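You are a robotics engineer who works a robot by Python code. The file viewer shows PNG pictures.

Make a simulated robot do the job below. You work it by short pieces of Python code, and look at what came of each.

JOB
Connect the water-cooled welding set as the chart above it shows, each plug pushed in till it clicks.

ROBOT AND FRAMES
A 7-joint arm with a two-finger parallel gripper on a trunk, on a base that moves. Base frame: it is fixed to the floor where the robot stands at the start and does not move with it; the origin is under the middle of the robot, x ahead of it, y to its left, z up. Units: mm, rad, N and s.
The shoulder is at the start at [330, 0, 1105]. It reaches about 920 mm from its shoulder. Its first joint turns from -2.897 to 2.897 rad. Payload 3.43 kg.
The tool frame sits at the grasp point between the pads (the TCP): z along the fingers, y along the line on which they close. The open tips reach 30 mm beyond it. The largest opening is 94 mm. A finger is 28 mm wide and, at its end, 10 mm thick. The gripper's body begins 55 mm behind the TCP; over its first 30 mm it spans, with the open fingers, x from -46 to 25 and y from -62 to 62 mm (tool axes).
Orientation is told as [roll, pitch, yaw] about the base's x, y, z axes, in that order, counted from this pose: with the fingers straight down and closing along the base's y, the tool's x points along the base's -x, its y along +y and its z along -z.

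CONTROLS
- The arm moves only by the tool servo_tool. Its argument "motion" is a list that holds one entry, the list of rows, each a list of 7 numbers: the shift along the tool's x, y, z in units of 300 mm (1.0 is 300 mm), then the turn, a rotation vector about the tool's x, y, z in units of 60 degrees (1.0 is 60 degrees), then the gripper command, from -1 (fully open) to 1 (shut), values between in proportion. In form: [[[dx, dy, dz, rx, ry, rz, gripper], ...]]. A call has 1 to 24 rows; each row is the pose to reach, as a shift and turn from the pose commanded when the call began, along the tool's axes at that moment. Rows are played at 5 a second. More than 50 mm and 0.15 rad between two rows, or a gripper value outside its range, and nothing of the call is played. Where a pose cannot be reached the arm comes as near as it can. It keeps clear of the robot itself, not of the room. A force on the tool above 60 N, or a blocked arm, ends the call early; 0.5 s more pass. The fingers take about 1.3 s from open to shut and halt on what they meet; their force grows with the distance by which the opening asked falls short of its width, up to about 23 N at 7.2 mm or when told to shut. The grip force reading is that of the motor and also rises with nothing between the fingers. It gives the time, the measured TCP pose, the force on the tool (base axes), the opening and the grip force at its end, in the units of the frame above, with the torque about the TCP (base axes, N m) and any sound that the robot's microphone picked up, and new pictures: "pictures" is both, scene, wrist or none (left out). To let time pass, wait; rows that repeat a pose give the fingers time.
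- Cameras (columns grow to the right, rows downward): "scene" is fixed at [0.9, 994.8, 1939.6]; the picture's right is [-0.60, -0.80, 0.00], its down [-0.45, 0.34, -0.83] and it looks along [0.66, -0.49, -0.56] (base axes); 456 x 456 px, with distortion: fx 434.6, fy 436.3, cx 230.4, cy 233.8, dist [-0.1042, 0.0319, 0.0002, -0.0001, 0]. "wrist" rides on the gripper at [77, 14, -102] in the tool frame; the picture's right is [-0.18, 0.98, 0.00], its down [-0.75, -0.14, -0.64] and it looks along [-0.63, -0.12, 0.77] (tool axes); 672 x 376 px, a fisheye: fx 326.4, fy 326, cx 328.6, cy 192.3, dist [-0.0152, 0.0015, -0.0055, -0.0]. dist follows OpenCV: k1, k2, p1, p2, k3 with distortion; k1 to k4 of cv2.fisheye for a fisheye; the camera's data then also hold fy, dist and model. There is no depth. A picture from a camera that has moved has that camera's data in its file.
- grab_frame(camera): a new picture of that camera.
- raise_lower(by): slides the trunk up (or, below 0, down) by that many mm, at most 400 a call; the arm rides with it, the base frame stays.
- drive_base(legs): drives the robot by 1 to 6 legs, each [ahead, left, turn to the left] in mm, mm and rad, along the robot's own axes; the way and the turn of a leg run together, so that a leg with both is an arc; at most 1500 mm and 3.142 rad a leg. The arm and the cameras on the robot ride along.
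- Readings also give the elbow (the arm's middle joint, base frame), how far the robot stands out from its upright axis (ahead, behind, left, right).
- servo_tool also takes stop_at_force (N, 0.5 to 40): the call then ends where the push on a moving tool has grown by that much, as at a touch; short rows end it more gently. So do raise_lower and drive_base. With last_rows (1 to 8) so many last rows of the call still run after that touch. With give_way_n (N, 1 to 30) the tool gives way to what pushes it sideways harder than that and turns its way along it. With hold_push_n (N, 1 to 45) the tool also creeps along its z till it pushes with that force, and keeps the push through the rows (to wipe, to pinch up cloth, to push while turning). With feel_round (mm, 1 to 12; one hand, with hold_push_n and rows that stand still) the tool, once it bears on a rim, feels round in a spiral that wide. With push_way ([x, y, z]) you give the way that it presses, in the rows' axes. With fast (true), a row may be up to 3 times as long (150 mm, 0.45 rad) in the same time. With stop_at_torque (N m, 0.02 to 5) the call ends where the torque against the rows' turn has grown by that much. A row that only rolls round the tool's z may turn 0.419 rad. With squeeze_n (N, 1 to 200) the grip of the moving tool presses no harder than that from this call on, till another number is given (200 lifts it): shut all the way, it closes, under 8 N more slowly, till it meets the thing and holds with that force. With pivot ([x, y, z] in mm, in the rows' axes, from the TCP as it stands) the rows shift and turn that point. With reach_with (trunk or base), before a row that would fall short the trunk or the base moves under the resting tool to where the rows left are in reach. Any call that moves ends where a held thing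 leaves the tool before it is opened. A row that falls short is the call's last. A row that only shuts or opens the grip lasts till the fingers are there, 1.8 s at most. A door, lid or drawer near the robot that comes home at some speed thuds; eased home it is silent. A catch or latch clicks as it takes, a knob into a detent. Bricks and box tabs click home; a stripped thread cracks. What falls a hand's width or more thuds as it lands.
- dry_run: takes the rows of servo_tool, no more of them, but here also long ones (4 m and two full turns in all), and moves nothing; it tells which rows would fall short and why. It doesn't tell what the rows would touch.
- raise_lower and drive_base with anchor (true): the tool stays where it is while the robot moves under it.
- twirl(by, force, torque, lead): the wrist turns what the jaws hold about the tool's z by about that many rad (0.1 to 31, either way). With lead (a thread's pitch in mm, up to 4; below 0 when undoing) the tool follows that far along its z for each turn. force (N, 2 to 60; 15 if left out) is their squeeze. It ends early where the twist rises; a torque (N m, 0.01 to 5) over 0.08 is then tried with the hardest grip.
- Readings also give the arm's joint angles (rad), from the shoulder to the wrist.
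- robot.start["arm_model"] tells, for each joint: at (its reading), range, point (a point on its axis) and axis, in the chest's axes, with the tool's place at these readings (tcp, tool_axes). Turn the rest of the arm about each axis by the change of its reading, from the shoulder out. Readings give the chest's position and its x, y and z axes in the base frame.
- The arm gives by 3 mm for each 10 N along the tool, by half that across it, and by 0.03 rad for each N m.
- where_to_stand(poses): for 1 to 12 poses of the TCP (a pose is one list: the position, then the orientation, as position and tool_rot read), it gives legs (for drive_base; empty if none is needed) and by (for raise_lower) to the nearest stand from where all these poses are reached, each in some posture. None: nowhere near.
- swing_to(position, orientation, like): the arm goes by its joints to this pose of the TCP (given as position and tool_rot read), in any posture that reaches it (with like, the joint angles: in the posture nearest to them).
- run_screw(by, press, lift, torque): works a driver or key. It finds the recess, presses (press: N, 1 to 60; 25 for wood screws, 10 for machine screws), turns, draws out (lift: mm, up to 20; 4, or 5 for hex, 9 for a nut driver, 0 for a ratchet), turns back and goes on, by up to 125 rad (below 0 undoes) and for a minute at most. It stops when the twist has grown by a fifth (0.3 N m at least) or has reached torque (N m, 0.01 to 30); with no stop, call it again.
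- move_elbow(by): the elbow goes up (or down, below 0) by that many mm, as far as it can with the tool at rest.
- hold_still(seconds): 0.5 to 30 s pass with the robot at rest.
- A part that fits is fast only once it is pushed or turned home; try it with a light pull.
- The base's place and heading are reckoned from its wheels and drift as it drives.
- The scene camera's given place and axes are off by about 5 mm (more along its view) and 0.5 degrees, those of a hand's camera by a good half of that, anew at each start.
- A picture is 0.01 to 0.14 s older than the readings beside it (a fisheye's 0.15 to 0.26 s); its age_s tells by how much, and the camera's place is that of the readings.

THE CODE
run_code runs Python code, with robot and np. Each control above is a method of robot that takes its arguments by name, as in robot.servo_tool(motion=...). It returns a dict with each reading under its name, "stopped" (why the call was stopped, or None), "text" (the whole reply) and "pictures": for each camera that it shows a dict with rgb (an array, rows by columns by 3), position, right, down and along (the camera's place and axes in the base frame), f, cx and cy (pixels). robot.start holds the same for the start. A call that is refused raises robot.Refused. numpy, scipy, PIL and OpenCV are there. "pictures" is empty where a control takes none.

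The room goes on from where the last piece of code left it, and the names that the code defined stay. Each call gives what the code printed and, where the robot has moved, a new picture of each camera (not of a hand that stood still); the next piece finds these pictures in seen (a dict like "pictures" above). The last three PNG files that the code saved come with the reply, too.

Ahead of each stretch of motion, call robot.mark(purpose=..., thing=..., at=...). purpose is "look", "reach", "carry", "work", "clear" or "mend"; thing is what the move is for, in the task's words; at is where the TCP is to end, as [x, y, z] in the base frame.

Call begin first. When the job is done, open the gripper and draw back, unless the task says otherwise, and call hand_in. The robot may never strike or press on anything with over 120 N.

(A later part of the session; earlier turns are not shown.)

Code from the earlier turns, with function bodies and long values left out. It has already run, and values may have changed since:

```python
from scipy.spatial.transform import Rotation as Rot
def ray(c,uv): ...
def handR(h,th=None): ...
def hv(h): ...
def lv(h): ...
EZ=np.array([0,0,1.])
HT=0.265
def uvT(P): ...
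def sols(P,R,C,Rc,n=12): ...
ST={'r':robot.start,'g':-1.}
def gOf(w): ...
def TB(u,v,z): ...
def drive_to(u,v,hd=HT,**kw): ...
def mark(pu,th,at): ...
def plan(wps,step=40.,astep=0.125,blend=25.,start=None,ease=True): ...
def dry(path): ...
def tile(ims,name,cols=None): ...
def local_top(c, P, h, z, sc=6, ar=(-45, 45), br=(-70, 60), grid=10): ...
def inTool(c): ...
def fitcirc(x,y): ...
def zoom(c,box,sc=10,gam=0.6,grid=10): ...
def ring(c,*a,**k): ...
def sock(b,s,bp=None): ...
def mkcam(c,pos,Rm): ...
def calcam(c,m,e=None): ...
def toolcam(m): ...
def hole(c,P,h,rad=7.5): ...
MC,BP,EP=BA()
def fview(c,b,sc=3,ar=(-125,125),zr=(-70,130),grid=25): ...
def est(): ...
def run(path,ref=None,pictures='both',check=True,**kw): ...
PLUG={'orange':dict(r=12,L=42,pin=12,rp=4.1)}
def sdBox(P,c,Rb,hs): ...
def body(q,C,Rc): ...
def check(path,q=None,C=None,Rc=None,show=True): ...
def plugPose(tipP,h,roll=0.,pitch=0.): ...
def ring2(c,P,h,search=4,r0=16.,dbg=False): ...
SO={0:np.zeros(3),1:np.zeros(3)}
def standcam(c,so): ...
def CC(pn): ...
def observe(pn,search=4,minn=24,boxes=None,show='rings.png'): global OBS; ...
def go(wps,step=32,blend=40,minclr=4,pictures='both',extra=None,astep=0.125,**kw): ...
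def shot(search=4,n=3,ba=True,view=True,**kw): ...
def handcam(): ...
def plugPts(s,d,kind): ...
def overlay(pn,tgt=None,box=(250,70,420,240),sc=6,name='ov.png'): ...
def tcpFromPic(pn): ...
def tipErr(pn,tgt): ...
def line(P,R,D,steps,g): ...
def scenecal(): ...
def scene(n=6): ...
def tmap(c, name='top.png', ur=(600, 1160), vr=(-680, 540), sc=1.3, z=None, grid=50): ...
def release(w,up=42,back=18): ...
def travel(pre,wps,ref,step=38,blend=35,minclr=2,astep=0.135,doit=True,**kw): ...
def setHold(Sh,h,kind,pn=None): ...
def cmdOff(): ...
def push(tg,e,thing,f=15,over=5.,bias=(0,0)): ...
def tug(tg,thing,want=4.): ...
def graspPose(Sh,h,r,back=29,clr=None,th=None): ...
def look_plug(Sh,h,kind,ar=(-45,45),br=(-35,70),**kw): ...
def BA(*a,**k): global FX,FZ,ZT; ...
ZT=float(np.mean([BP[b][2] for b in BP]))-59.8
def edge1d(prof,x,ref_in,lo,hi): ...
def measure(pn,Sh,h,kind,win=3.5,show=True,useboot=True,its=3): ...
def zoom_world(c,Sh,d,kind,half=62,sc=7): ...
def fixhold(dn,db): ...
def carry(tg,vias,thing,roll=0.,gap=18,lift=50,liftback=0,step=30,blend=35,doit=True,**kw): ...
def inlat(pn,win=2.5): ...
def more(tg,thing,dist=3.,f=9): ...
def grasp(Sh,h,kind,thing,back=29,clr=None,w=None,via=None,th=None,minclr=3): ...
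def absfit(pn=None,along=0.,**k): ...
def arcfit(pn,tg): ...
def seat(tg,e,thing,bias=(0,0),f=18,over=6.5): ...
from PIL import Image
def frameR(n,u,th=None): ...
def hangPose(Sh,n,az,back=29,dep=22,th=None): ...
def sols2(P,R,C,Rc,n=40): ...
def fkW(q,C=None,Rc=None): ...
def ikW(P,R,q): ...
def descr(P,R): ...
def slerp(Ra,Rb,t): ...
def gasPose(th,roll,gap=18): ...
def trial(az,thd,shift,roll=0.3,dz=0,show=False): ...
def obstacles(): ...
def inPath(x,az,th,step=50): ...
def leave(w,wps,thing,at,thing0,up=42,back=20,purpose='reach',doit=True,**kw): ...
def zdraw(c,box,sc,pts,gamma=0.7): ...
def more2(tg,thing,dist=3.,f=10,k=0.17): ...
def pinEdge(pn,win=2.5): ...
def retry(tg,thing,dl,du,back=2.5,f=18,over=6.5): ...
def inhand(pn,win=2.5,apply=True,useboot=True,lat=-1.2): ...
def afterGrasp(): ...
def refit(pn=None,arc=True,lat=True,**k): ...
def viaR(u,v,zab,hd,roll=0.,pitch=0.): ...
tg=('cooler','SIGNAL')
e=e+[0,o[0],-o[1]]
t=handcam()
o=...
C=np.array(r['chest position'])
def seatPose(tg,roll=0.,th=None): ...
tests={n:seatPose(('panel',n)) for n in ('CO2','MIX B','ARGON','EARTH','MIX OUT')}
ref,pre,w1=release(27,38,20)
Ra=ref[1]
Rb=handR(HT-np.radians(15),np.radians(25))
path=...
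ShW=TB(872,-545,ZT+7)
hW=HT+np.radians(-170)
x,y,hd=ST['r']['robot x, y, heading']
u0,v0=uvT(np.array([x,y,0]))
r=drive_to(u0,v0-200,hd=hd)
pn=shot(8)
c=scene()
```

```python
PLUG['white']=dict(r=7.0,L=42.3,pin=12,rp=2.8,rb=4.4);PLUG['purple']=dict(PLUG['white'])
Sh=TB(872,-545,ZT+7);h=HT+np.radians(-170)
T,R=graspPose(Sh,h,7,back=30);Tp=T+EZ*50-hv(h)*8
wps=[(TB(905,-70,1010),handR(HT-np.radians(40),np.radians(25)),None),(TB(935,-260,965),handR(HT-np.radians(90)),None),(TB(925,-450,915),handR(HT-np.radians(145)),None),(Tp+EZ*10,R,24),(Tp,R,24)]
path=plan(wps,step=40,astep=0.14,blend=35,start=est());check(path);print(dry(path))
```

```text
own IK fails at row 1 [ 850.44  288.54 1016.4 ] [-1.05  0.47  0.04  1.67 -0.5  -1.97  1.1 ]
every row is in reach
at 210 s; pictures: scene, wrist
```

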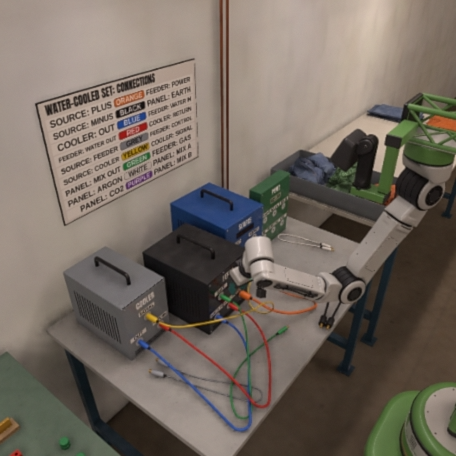

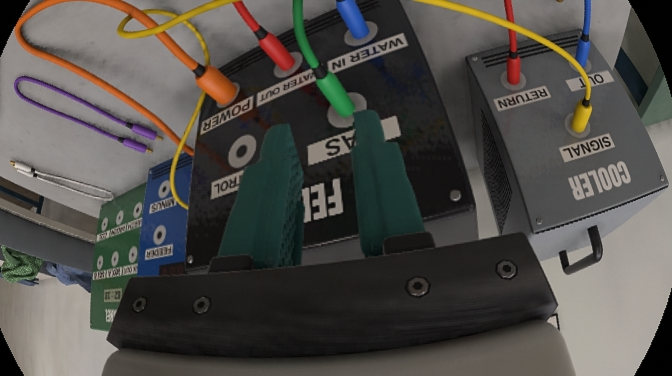

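```python
def outTilt(R,P,deg):
    d=P-np.array(ST['r']['chest position']);a=np.arctan2(d[1],d[0]);return Rot.from_rotvec(-lv(a)*np.radians(deg)).as_matrix()@R
def W(u,v,z,hd,tilt=0,w=None,th=None):
    P=TB(u,v,z);return (P,outTilt(handR(HT+np.radians(hd),th),P,tilt),w)
r=ST['r'];C=np.array(r['chest position']);Rc=np.array(r['chest axes']).T
for nm,P in (('grasp',T),('pre',Tp)):
    for dz in (0,60):
        print(nm,dz,[ (s[1].round(2),round(s[0],2)) for s in sols(P,R,C+EZ*dz,Rc,16)[:2]])
wps=[W(905,-70,1005,-35,16),W(935,-260,955,-85,22),W(925,-450,900,-145,16),(Tp,R,24)]
path=plan(wps,step=40,astep=0.14,blend=35,start=est());check(path);print(dry(path))
```

```text
grasp 0 [(array([-0.06,  1.11,  1.96,  0.92, -1.78, -1.18,  2.16]), np.float64(0.6)), (array([-0.04,  1.16,  2.07,  0.93, -1.9 , -1.12,  2.17]), np.float64(0.5))]
grasp 60 [(array([ 0.02,  0.86,  1.53,  0.66, -1.39, -1.3 ,  2.31]), np.float64(0.62)), (array([ 0.02,  0.88,  1.56,  0.66, -1.42, -1.28,  2.31]), np.float64(0.62))]
pre 0 [(array([-0.15,  0.94,  1.48,  1.05, -1.32, -1.52,  2.09]), np.float64(0.49)), (array([-0.15,  0.94,  1.47,  1.05, -1.31, -1.53,  2.09]), np.float64(0.48))]
pre 60 [(array([-0.07,  0.86,  1.41,  0.85, -1.24, -1.45,  2.22]), np.float64(0.56)), (array([-0.07,  0.83,  1.35,  0.86, -1.18, -1.48,  2.23]), np.float64(0.53))]
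rows 23 end q [ 0.    0.63  0.76  1.11 -0.71 -1.85  2.27] margin 0.06 (j6 row 0) elbow [ 801.  -80. 1061.] 
   {'fore': '53 panel @22', 'wrist': '51 panel @22', 'rail': '67 feeder @7', 'cam': '62 source @16'}
every row is in reach
at 210 s; pictures: scene, wrist
```

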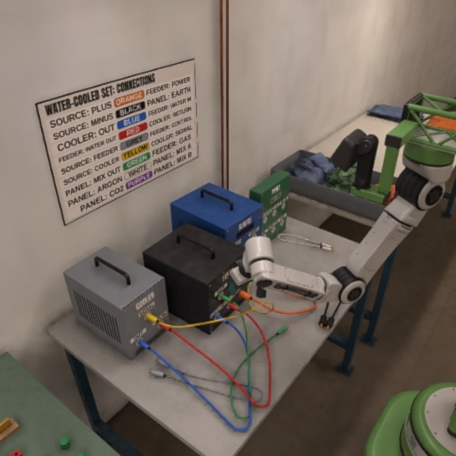

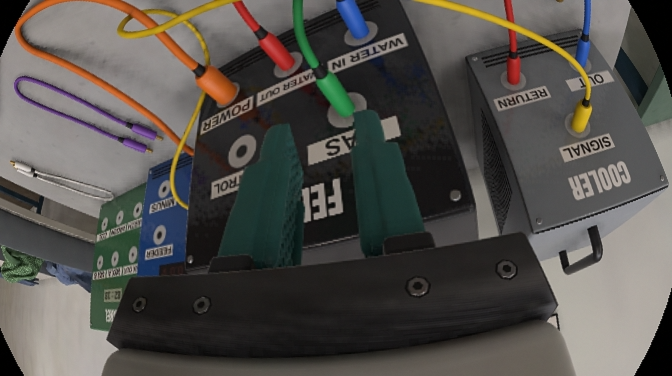

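```python
mark('reach','white plug',T)
r=go(wps,step=38,blend=35,astep=0.135)
pn=look_plug(Sh,h,'white',ar=(-50,40))
```

```text
rows 24 end q [ 0.    0.63  0.76  1.11 -0.71 -1.85  2.27] margin 0.06 (j6 row 0) elbow [ 801.  -80. 1061.] 
   {'fore': '53 panel @23', 'wrist': '51 panel @23', 'rail': '66 feeder @7', 'cam': '61 source @17'}
t=215.2 pos=[1019.2, -281.0, 864.7] rot=[-0.005, -0.386, -2.702] F=[-0.1, -0.1, -0.2] T=[0.02, -0.04, -0.02] w=24.5 gf=0.0 stop=None
   q=[0.01, 0.635, 0.754, 1.107, -0.707, -1.855, 2.267] elbow=[805.5, -83.2, 1061.4] chest=[562.7, -120.4, 1344.8] {"joints allow a turn about the tool's z of": [0.873, -5.411]}
W50
cam right -15.0 back 146.0 up 138.8
at 215 s; pictures: scene, wrist, w.png, pl.png
```

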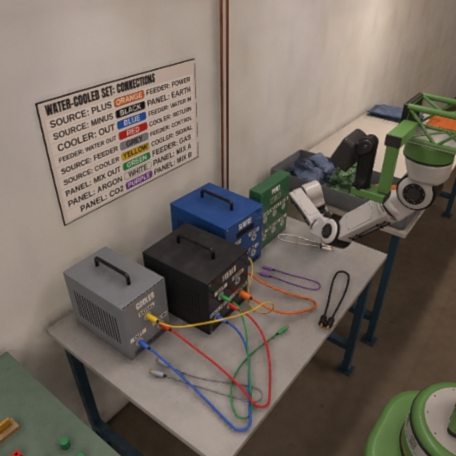

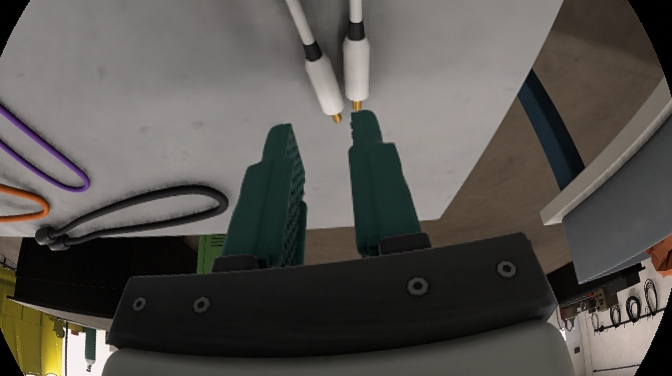

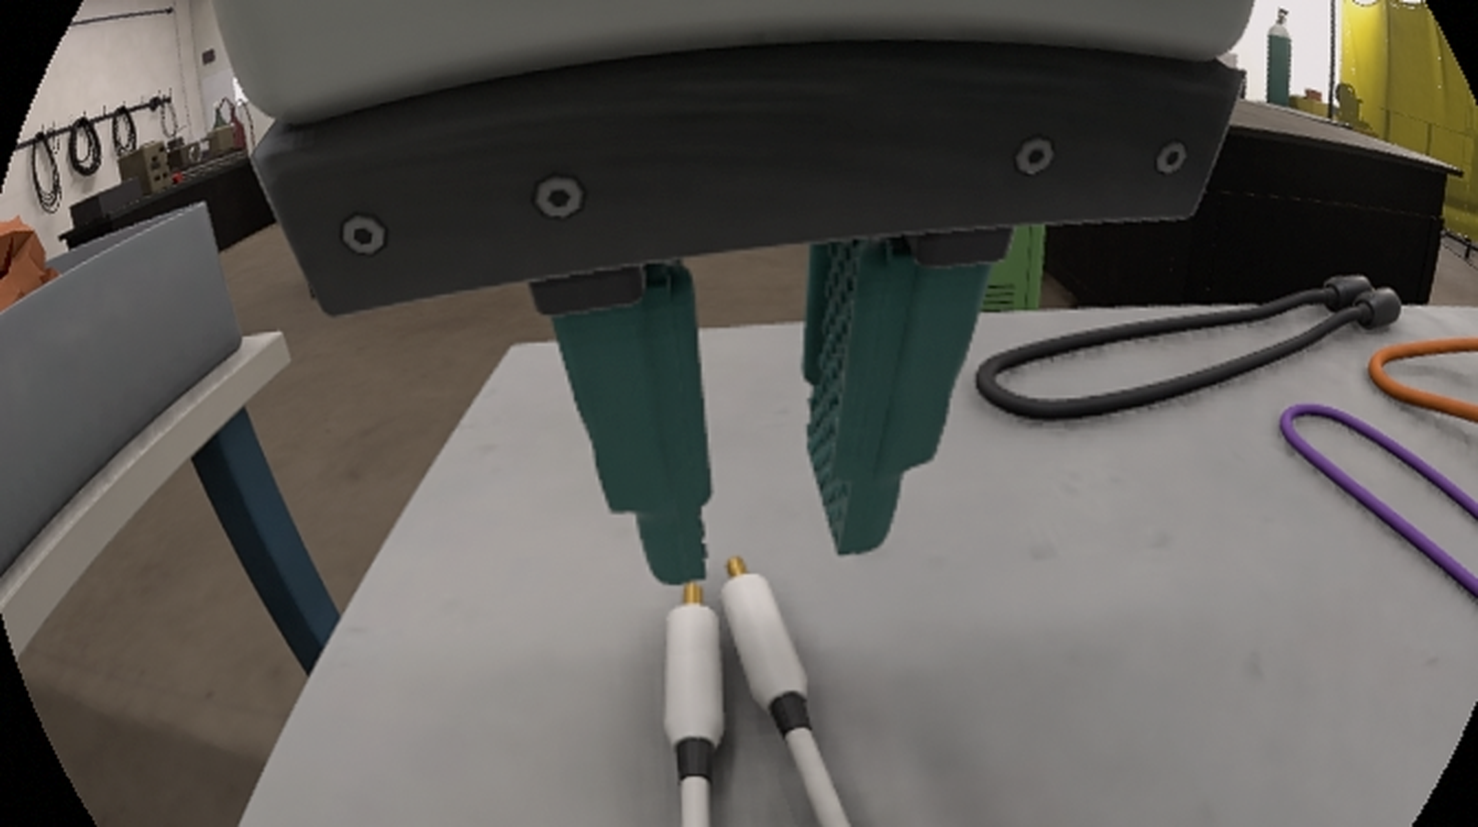

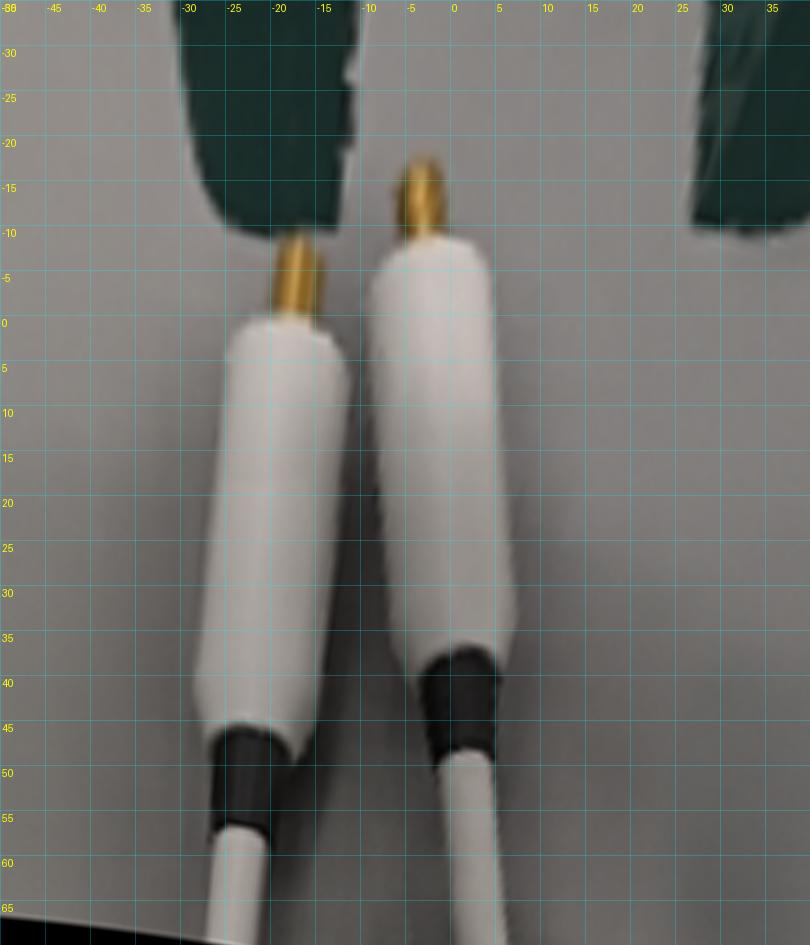

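```python
PLUG['white']['r']=6.9
Sh,h=measure(pn,Sh+hv(h)*2+lv(h)*2.4,h+np.radians(4.7),'white',win=1.8)
def graspSoft(Sh,h,kind,thing,back=30,w=20,side=0.,f=7,clr=None,th=None,hi=17):
    off=cmdOff();T,R=graspPose(Sh+lv(h)*side,h,PLUG[kind]['r'],back,clr,th);mark('reach',thing,T);T=T-off;print('true-cmd',off)
    r=go([(T+EZ*hi,R,w)],step=24,blend=0,pictures=None)
    r=run(line(T+EZ*hi,R,-EZ,[hi/4]*4,gOf(w)),ST['cmd'],pictures=None,check=False,stop_at_force=f)
    if r['stopped'] or r['contact_force'][2]>4:
        print('touch at',r['position'][2]-T[2]);shot(3,ba=False);return r
    r=run([(T,R,1.0)],ST['cmd'],check=False)
    pn=shot(3,view=False,show=None);setHold(np.r_[Sh[:2],ZT+PLUG[kind]['r']],h,kind);afterGrasp();overlay(pn,None,(275,75,385,205),7)
    return r
r=graspSoft(Sh,h,'white','white plug',back=32,w=20,side=-2.6)
```

```text
width 13.54 nose -0.1 boot 0.1 pin -0.2; at u,v [ 870.54 -547.75] heading -165.8
true-cmd [1.19 0.43 0.61]
rows 3 end q [ 0.    0.58  0.75  1.08 -0.68 -1.77  2.24] margin 0.17 (j6 row 0) elbow [ 787.  -83. 1049.] 
   {'fore': '57 panel @0', 'wrist': '55 panel @0', 'cam': '67 panel @0'}
t=216.4 pos=[1008.5, -283.6, 830.8] rot=[0.004, -0.385, -2.632] F=[0.2, -1.1, 0.5] T=[0.0, -0.01, 0.03] w=19.4 gf=0.1 stop=None
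   q=[0.002, 0.579, 0.747, 1.082, -0.681, -1.773, 2.241] elbow=[786.8, -84.2, 1050.4] chest=[562.8, -120.4, 1344.8] {"joints allow a turn about the tool's z of": [0.873, -5.585]}
t=217.6 pos=[1010.1, -283.5, 824.6] rot=[0.004, -0.385, -2.634] F=[0.0, 0.0, 0.1] T=[0.0, -0.03, -0.01] w=19.4 gf=0.1 stop=stopped in row 4: the force on the tool changed by as much as was asked; the commanded pose now lies on the row's line, as far along as the tool got
   q=[0.007, 0.579, 0.745, 1.063, -0.679, -1.758, 2.25] elbow=[786.2, -86.0, 1050.7] chest=[562.8, -120.4, 1344.6] {"joints allow a turn about the tool's z of": [0.873, -5.585], 'stopped in row 4': "the force on the tool changed by as much as was asked; the commanded pose now lies on the row's line, as far along as the tool got"}
touch at 11.306449721564945
W51
at 218 s; pictures: scene, wrist, pl.png, w.png
```

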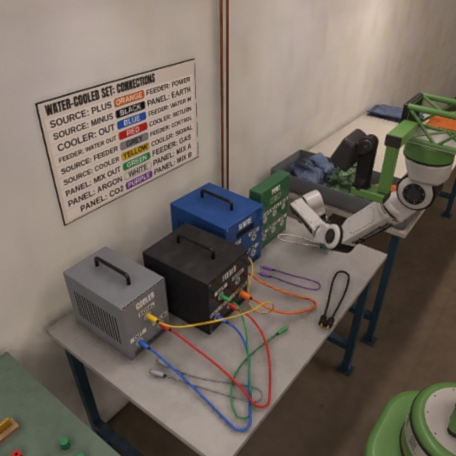

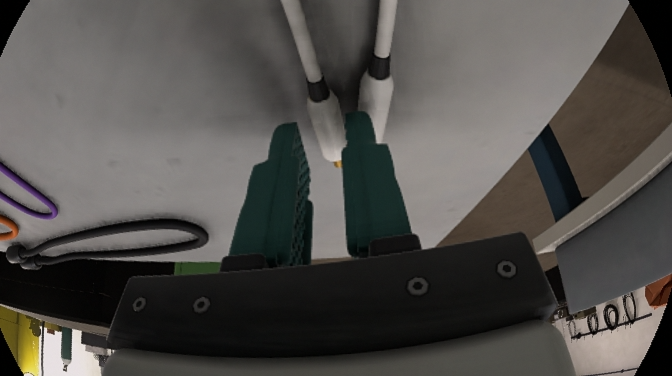

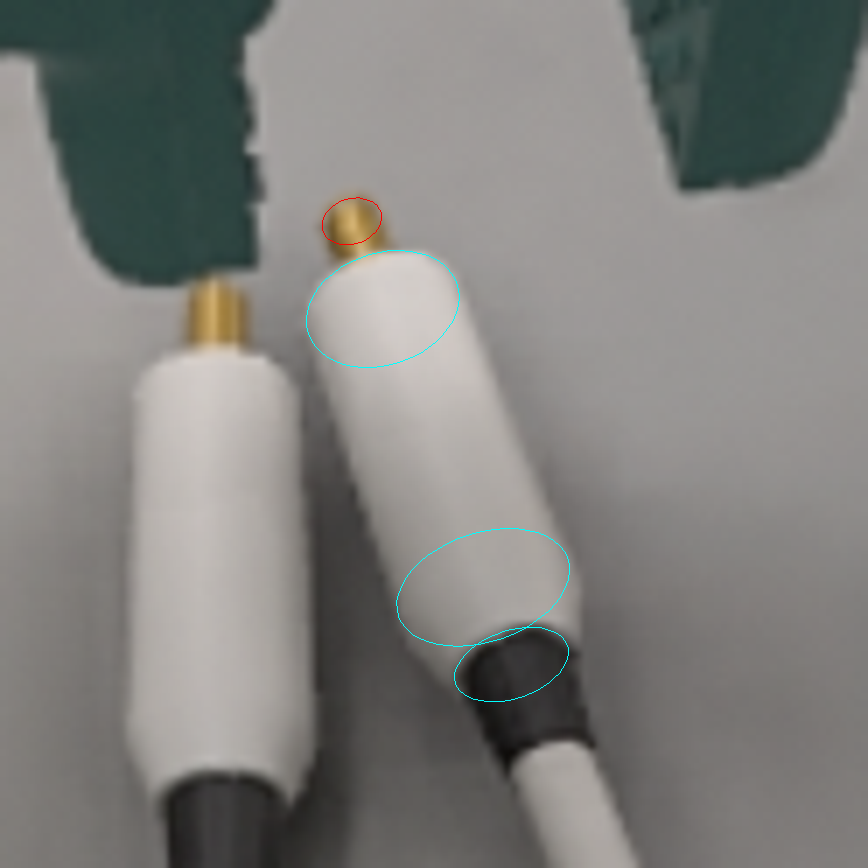

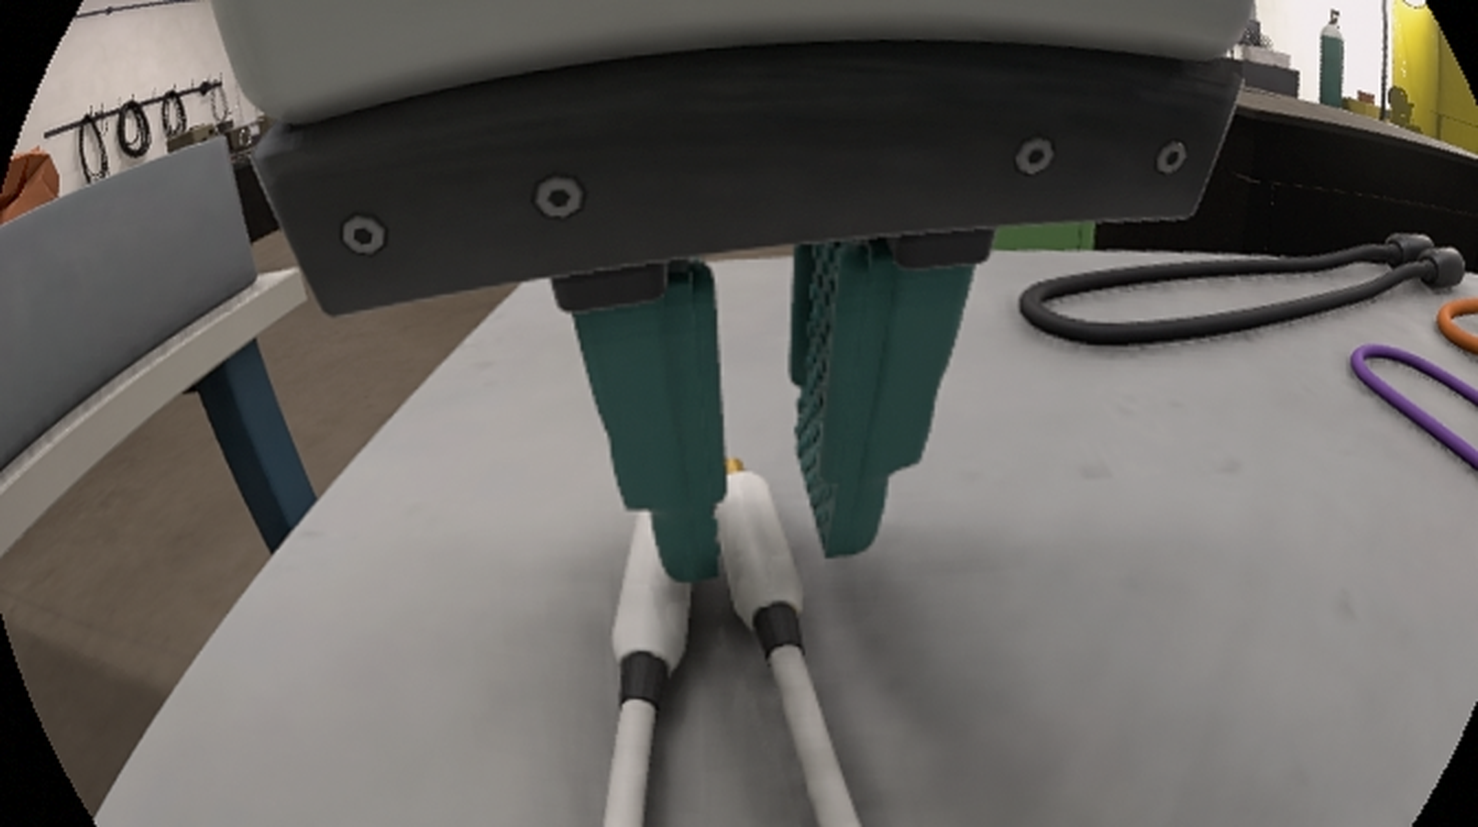

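```python
ref=est();P,R=ref;g=gOf(20);d=hv(h);l=lv(h)
mark('reach','white plug',P-EZ*11.3-l*1.2)
path=[(P-d*a-EZ*b-l*c_,R,g) for a,b,c_ in ((3,1.5,0.6),(6,3.5,1.1),(8,5.5,1.2),(5,7.5,1.2),(2,9.5,1.2),(-1,11.3,1.2))]
r=run(path,ref,pictures='wrist',check=False,stop_at_force=12)
print('down',P[2]-r['position'][2]);pn=shot(3,ba=False,view=False);tile([local_top(CC(pn),Sh,h,ZT+6.9,9,(-45,40),(-35,70),5)],'pl.png')
```

```text
t=219.3 pos=[1007.8, -283.3, 814.4] rot=[0.004, -0.385, -2.634] F=[-0.7, -0.4, -0.2] T=[0.01, -0.01, 0.01] w=19.4 gf=0.1 stop=None
   q=[0.012, 0.574, 0.744, 1.035, -0.674, -1.731, 2.264] elbow=[784.8, -86.9, 1049.8] chest=[562.7, -120.4, 1344.8] {"joints allow a turn about the tool's z of": [0.873, -5.585]}
down 10.44254684169448
W52
at 219 s; pictures: scene, wrist, pl.png
```

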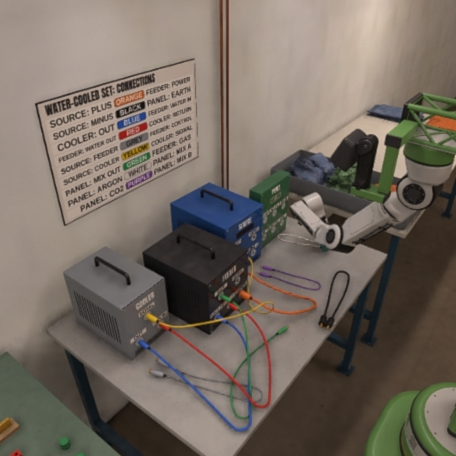

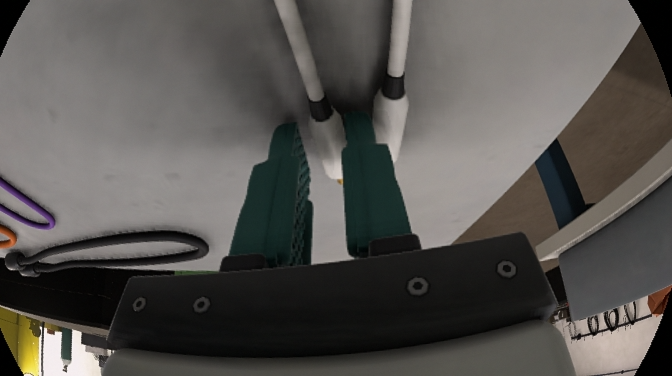

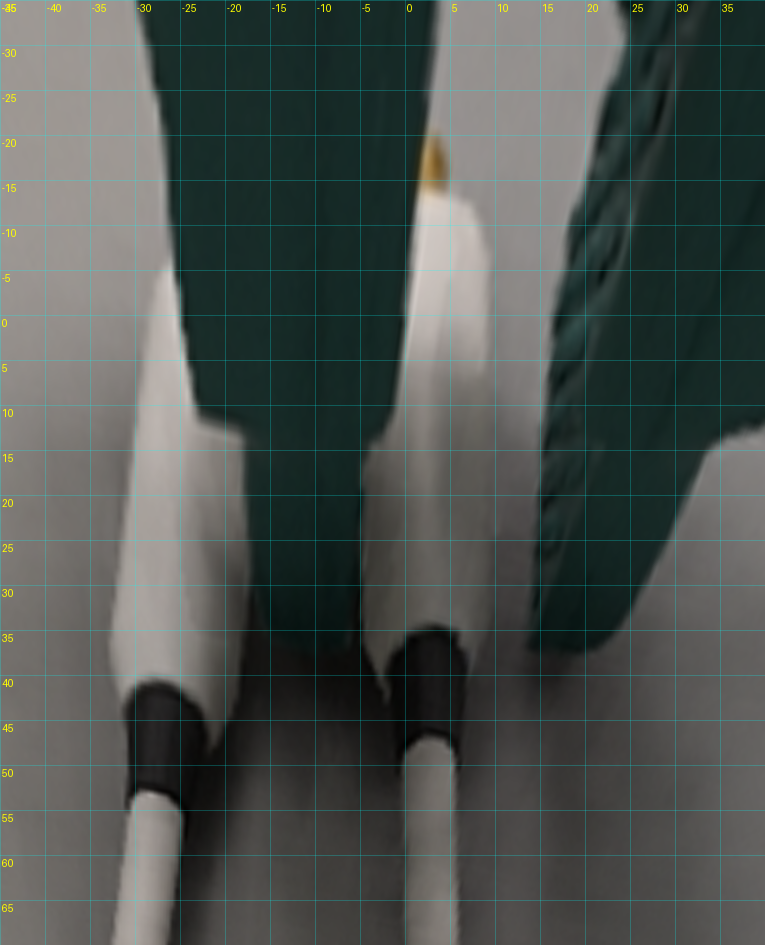

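```python
P,R=ST['cmd'];Sh=Sh+d*3.8-l*2.4
mark('reach','white plug',P+d*4)
r=run([(P+d*4-EZ*0.5+l*0.3,R,g),(P+d*4-EZ*0.5+l*0.3,R,1.0)],(P,R),check=False)
pn=shot(3,view=False,show=None);setHold(np.r_[Sh[:2],ZT+6.9],h,'white');afterGrasp();overlay(pn,None,(275,75,385,205),7)
tg=('panel','ARGON');roll=0.
vias=[viaR(895,-530,95,-115,0,0),viaR(975,-490,110,-50,0,0),viaR(1045,-460,85,-10,0,0)]
carry(tg,vias,'white plug',roll,lift=30,doit=False)
```

```text
t=220.3 pos=[1003.9, -285.3, 813.3] rot=[0.002, -0.385, -2.632] F=[-0.7, 1.5, 1.8] T=[0.11, -0.02, -0.01] w=12.5 gf=24.0 stop=None
   q=[0.012, 0.565, 0.747, 1.045, -0.67, -1.731, 2.257] elbow=[783.3, -87.4, 1049.9] chest=[562.7, -120.3, 1344.8] {"joints allow a turn about the tool's z of": [0.873, -5.585]}
W53
in-hand [-19.97   1.35  32.97] [-0.93  0.    0.37]
in-hand: nose -1.83 boot -2.39
in-hand: nose -0.17 boot -1.34
shoulder 29.2 ahead of TCP; fingertips 24.2
rows 27 end q [ 0.04  0.52  0.35  1.27 -0.03 -1.4  -0.37] margin 0.16 (j6 row 6) elbow [ 774.  -83. 1040.] 
   {'fore': '40 panel @26', 'wrist': '38 panel @26', 'hand': '24 panel @26', 'rail': '9 panel @26'}
every row is in reach
at 220 s; pictures: scene, wrist, ov.png
```

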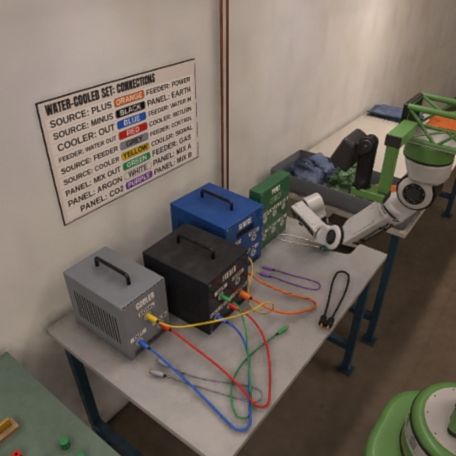

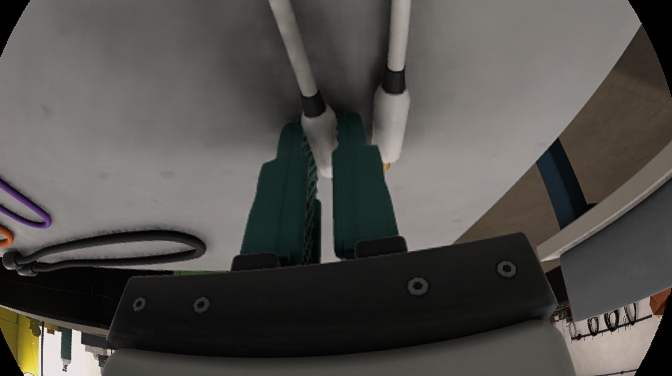

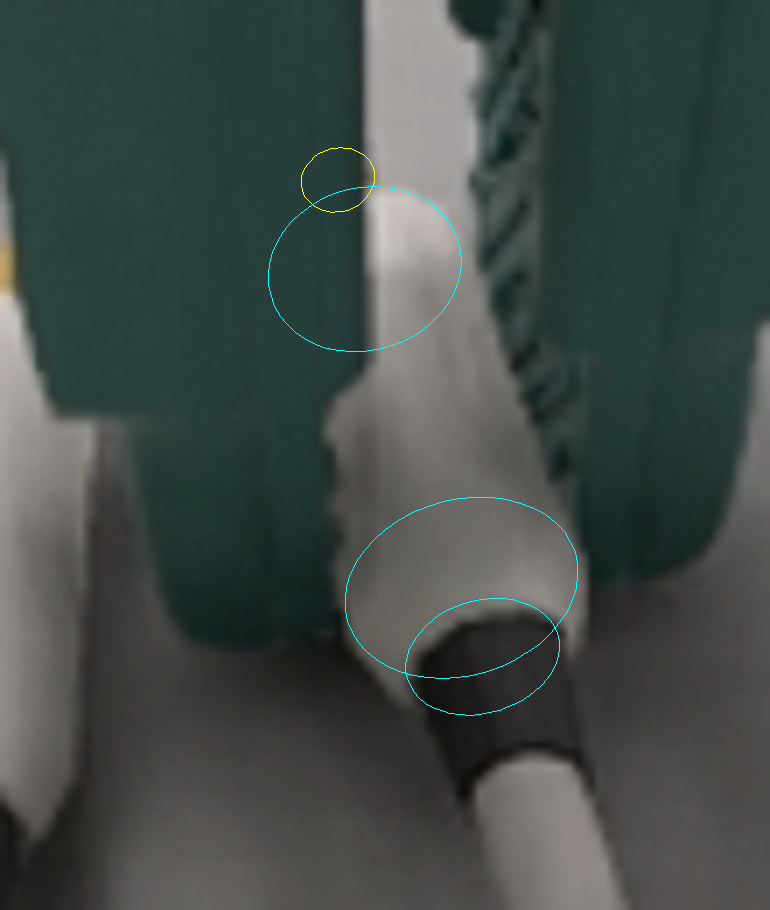

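```python
H=ST['hold'];H['s']=H['s']-H['d']*0.7;fixhold(0.1,0.1);ST['ih0']=inhand(pn)
e=carry(tg,vias,'white plug',roll,lift=30)
e=refit()
c=scene();tmap(c,'top.png',ur=(700,1160),vr=(-680,-100),sc=2)
```

```text
in-hand: nose +0.15 boot -0.79
rows 26 end q [ 0.02  0.43  0.36  1.4  -0.01 -1.46 -0.38] margin 0.16 (j6 row 6) elbow [ 748.  -86. 1023.] 
   {'fore': '69 panel @25', 'wrist': '67 panel @25', 'hand': '54 panel @25', 'rail': '38 panel @25'}
t=226.4 pos=[1142.7, -159.0, 864.6] rot=[0.001, -0.384, 0.279] F=[-1.0, 0.1, -0.7] T=[0.01, 0.0, -0.02] w=12.5 gf=23.3 stop=None
   q=[0.038, 0.428, 0.339, 1.407, 0.0, -1.456, -0.374] elbow=[746.3, -89.3, 1019.2] chest=[562.7, -120.4, 1344.8] {"joints allow a turn about the tool's z of": [4.363, -2.793]}
   source MINUS off [1.4 1.4] r 15.79 n 72 rms 0.07
   panel EARTH off [0.2 1.1] r 15.86 n 72 rms 0.06
   panel CO2 off [-1.  1.] r 15.82 n 72 rms 0.09
cost 78.5 mount [ 0.81 -0.58  3.65] [-0.    0.23  0.19] sd [0.18 0.75 0.51] finger [ 12.88 -13.84  27.63   1.02  -1.  ] last stand [ 0.88  1.97 -0.15]
   cooler [979.69 606.05 842.29   0.29  50.05  -0.    79.66] 16.50 deg sd [0.98 0.65 0.91] 0.18
   feeder [928.94 309.1  842.23   0.3   74.83  50.19  79.74] 17.35 deg sd [0.71 0.52 0.88] 0.09
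   source [1107.6    98.92  841.97    0.23   60.11   60.22   79.76] 12.93 deg sd [0.64 0.58 0.89] 0.25
   panel [1200.68 -142.98  842.06    0.28   74.86   74.7    89.73] 15.87 deg sd [0.64 0.55 0.9 ] 0.10
   [] {'W49': [0.31, -0.12, 0.45, -0.02, -0.03, 0.01], 'W54': [-0.29, 0.11, -0.32, -0.03, -0.0, 0.02]}
W54
in-hand: nose +1.01 boot +0.30
slip since grasp [0.86 1.09]
tip (along,left,up) [-20.05   1.74  -0.8 ] axis err yaw 0.07 pitch 0.08 deg
in-hand: nose +1.01 boot +0.30
in-hand: nose +0.74 boot -0.13
tip (along,left,up) [-19.56   1.74  -0.23] axis err yaw 0.07 pitch -0.00 deg
arc: ring seen right 0.17 up 0.03 (n 17, -62..70 deg, rms 0.06)
-> e [-19.56   1.9   -0.26]
at 227 s; pictures: scene, wrist, w.png, ov.png, top.png
```

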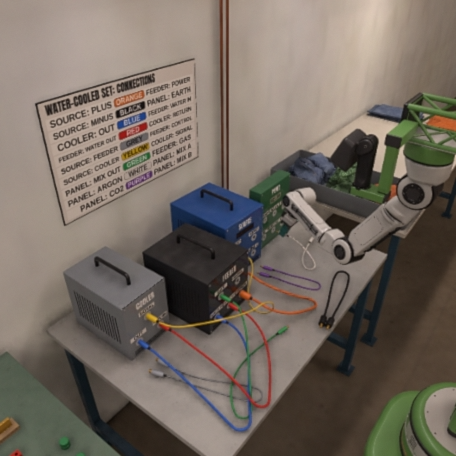

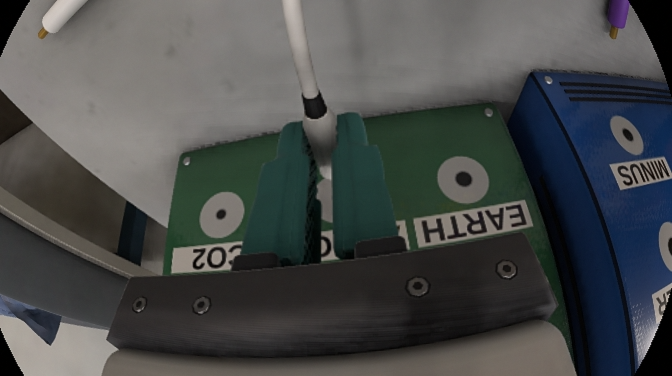

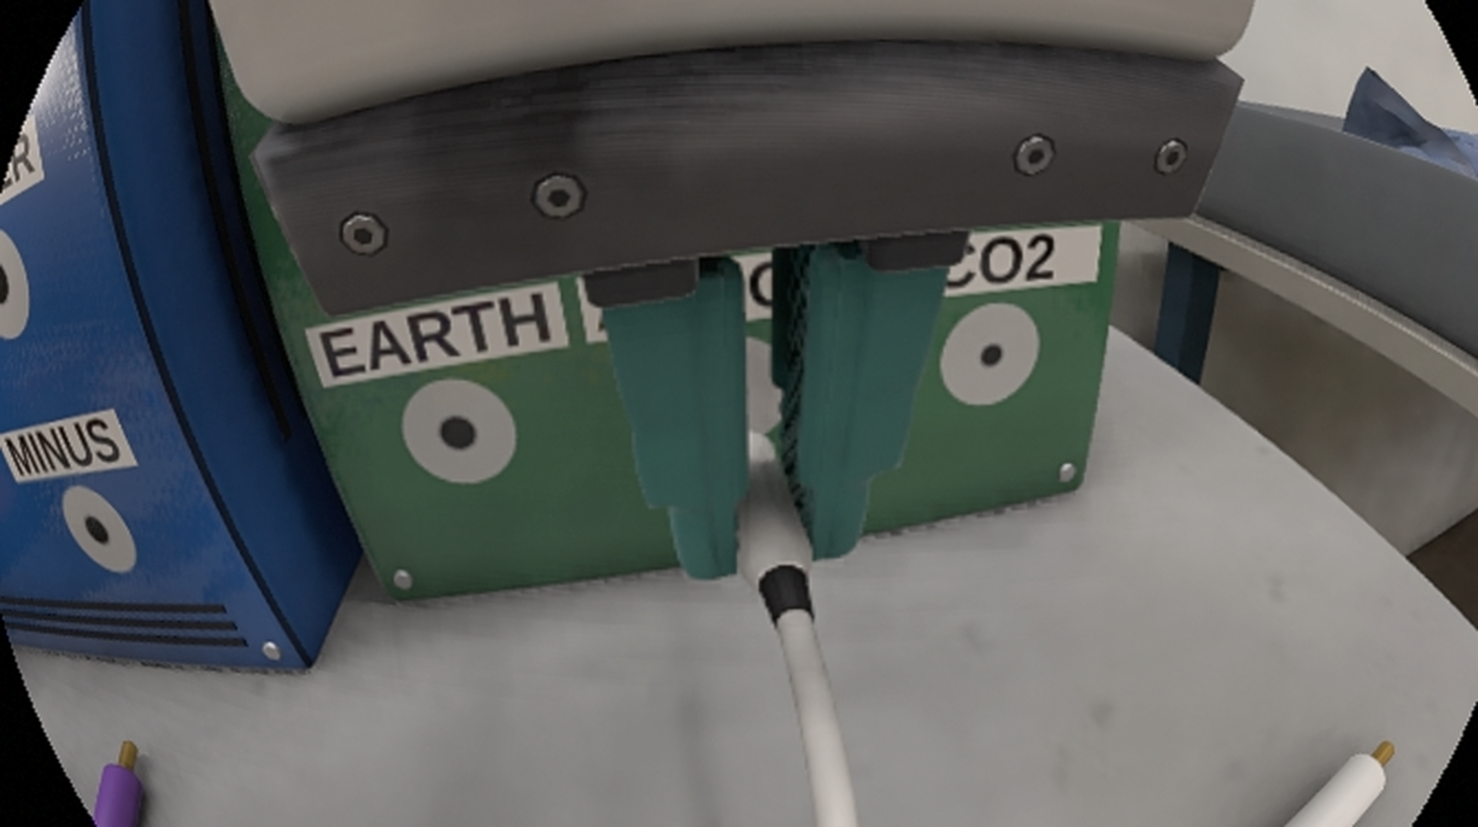

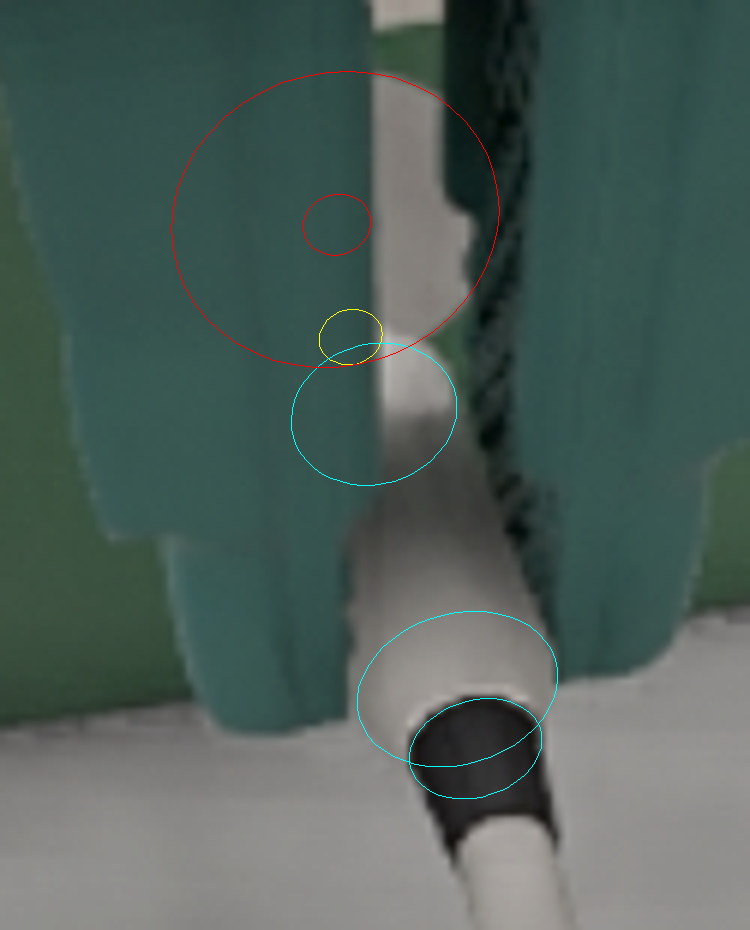

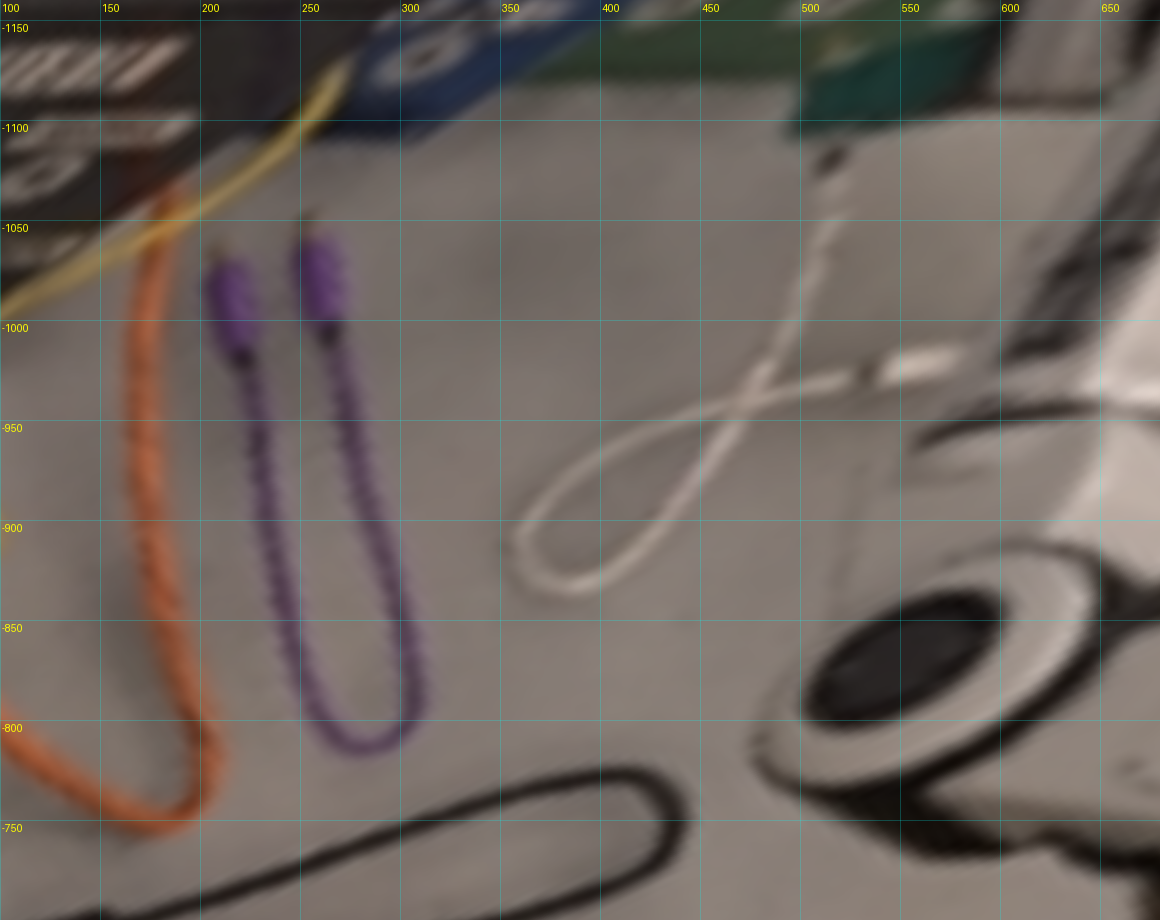

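```python
F=seat(tg,e,'white plug')
c=scene();tmap(c,'top.png',ur=(700,1160),vr=(-680,-100),sc=2)
```

```text
t=230.0 pos=[1173.8, -152.1, 865.9] rot=[0.008, -0.37, 0.28] F=[-1.8, -0.3, -1.7] T=[-0.03, 0.13, 0.03] w=12.5 gf=22.6 stop=stopped in row 13: the force on the tool changed by as much as was asked; the commanded pose now lies on the row's line, as far along as the tool got
   q=[0.07, 0.531, 0.312, 1.248, -0.021, -1.412, -0.37] elbow=[775.5, -84.8, 1041.1] chest=[563.0, -120.3, 1344.7] {"joints allow a turn about the tool's z of": [4.014, -2.967], 'heard': 'snap', 'stopped in row 13': "the force on the tool changed by as much as was asked; the commanded pose now lies on the row's line, as far along as the tool got"}
depth 12.5 of 12.0; force along -1.8 left 0.2 up -1.7; heard snap
t=230.6 pos=[1173.6, -152.1, 865.7] rot=[0.006, -0.379, 0.281] F=[2.3, 1.6, -4.2] T=[-0.02, 0.09, 0.02] w=12.5 gf=23.1 stop=None
   q=[0.066, 0.524, 0.314, 1.257, -0.017, -1.405, -0.372] elbow=[777.9, -84.3, 1039.2] chest=[563.0, -120.3, 1344.6] {"joints allow a turn about the tool's z of": [4.014, -2.967]}
pull: force along socket 2.6 N, moved -0.2 of 2.0 None
at 231 s; pictures: scene, wrist, top.png
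```

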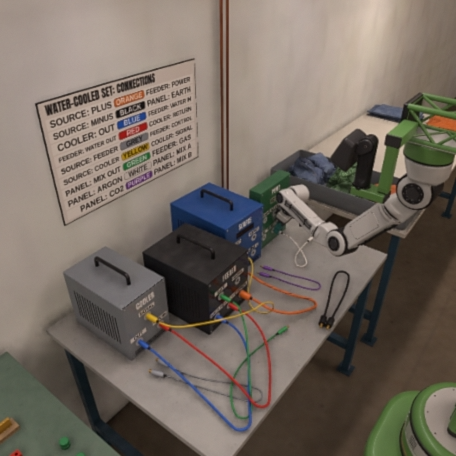

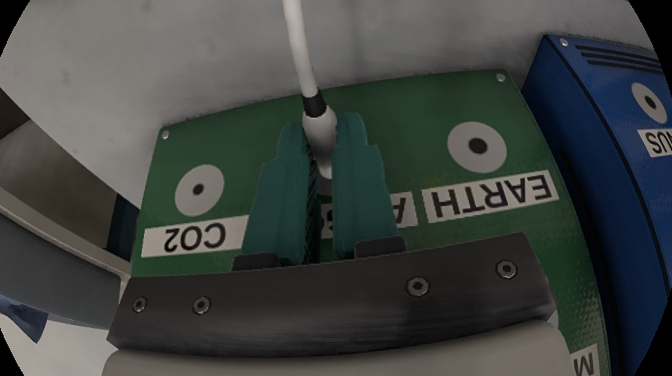

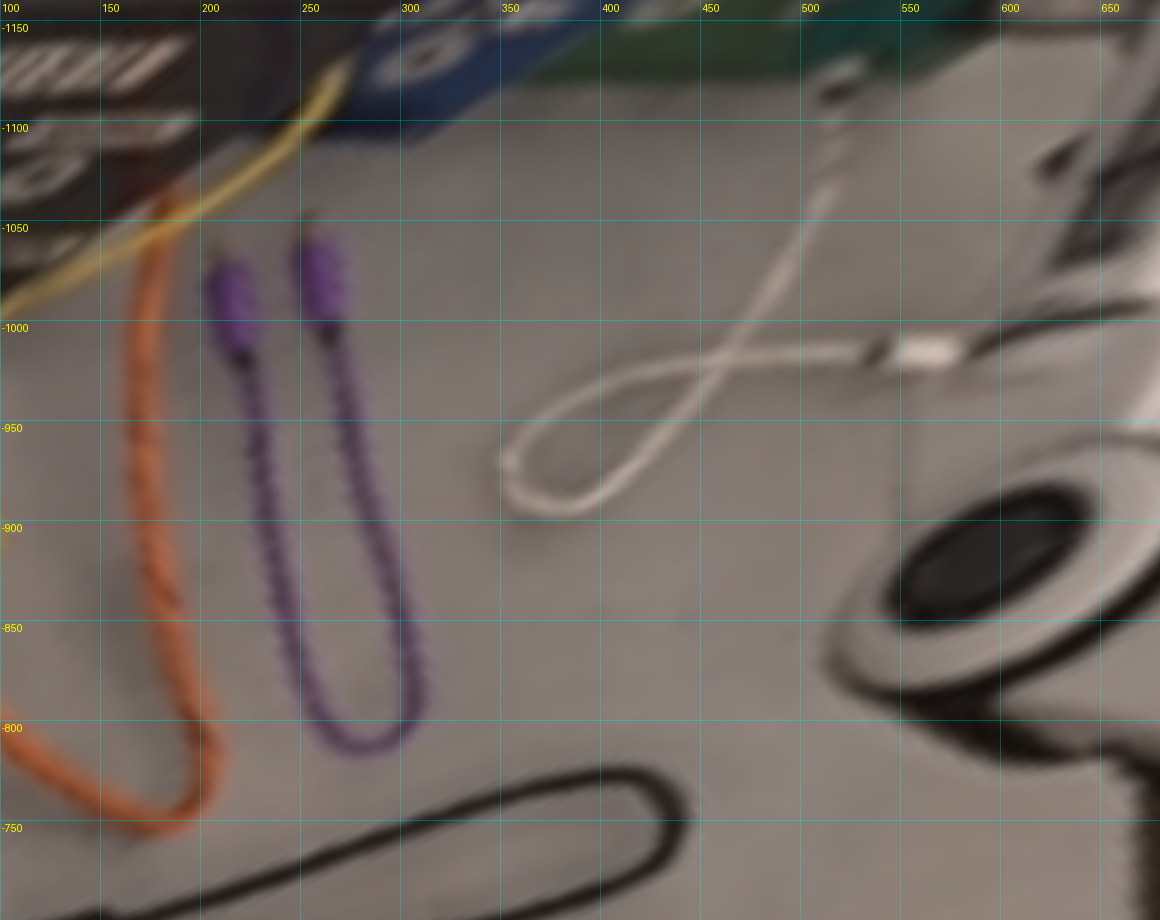

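```python
Sh=TB(984,-582,ZT+6.9);h=HT+np.radians(-90)
T,R=graspPose(Sh,h,6.9,back=30);Tp=T+EZ*50-hv(h)*8
Ra=ST['cmd'][1]
wps=[(TB(1020,-505,905),slerp(Ra,R,0.55),26),(Tp,R,27)]
r=leave(23,wps,'white plug (second end)',T,'white plug',up=36,back=18)
pn=look_plug(Sh,h,'white')
```

```text
rows 15 end q [-0.04  0.49  0.55  1.26 -0.59 -1.51  1.09] margin 0.47 (j6 row 2) elbow [ 761.  -75. 1032.] 
   {'fore': '39 panel @0', 'wrist': '37 panel @0', 'hand': '24 panel @0', 'rail': '9 panel @0'}
t=232.9 pos=[1150.6, -162.7, 903.5] rot=[0.003, -0.382, 0.188] F=[-0.2, 0.3, 0.4] T=[0.01, 0.02, 0.0] w=22.5 gf=0.0 stop=None
   q=[0.033, 0.471, 0.34, 1.454, -0.047, -1.531, -0.283] elbow=[758.5, -83.1, 1032.9] chest=[562.8, -120.4, 1344.7] {"joints allow a turn about the tool's z of": [4.189, -2.967]}
t=236.2 pos=[1092.1, -268.1, 863.7] rot=[0.016, -0.386, -1.32] F=[0.1, 0.2, -0.3] T=[-0.02, 0.02, -0.01] w=26.7 gf=0.0 stop=None
   q=[-0.031, 0.482, 0.538, 1.265, -0.579, -1.496, 1.107] elbow=[756.4, -76.9, 1030.9] chest=[562.7, -120.4, 1344.8] {"joints allow a turn about the tool's z of": [2.094, -4.363]}
   panel CO2 off [-0.7  0.5] r 15.84 n 72 rms 0.04
cost 78.7 mount [ 0.82 -0.6   3.74] [-0.01  0.23  0.18] sd [0.18 0.75 0.49] finger [ 12.85 -13.87  27.69   1.01  -1.  ] last stand [ 0.94  2.03 -0.14]
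   cooler [979.71 606.13 842.24   0.29  50.05   0.    79.66] 16.52 deg sd [0.98 0.63 0.9 ] 0.18
   feeder [929.04 309.18 842.19   0.3   74.83  50.19  79.73] 17.37 deg sd [0.69 0.49 0.87] 0.09
   source [1107.71   99.05  841.94    0.23   60.1    60.21   79.75] 12.95 deg sd [0.6  0.51 0.89] 0.25
   panel [1200.86 -142.8   842.03    0.28   74.86   74.7    89.73] 15.89 deg sd [0.56 0.44 0.9 ] 0.09
   [] {'W54': [-0.19, 0.26, -0.3, -0.03, -0.0, 0.02], 'W55': [-0.14, -0.2, -0.11, -0.0, 0.0, -0.01]}
W55
cam right -14.8 back 144.0 up 136.8
at 236 s; pictures: scene, wrist, w.png, rings.png, pl.png
```

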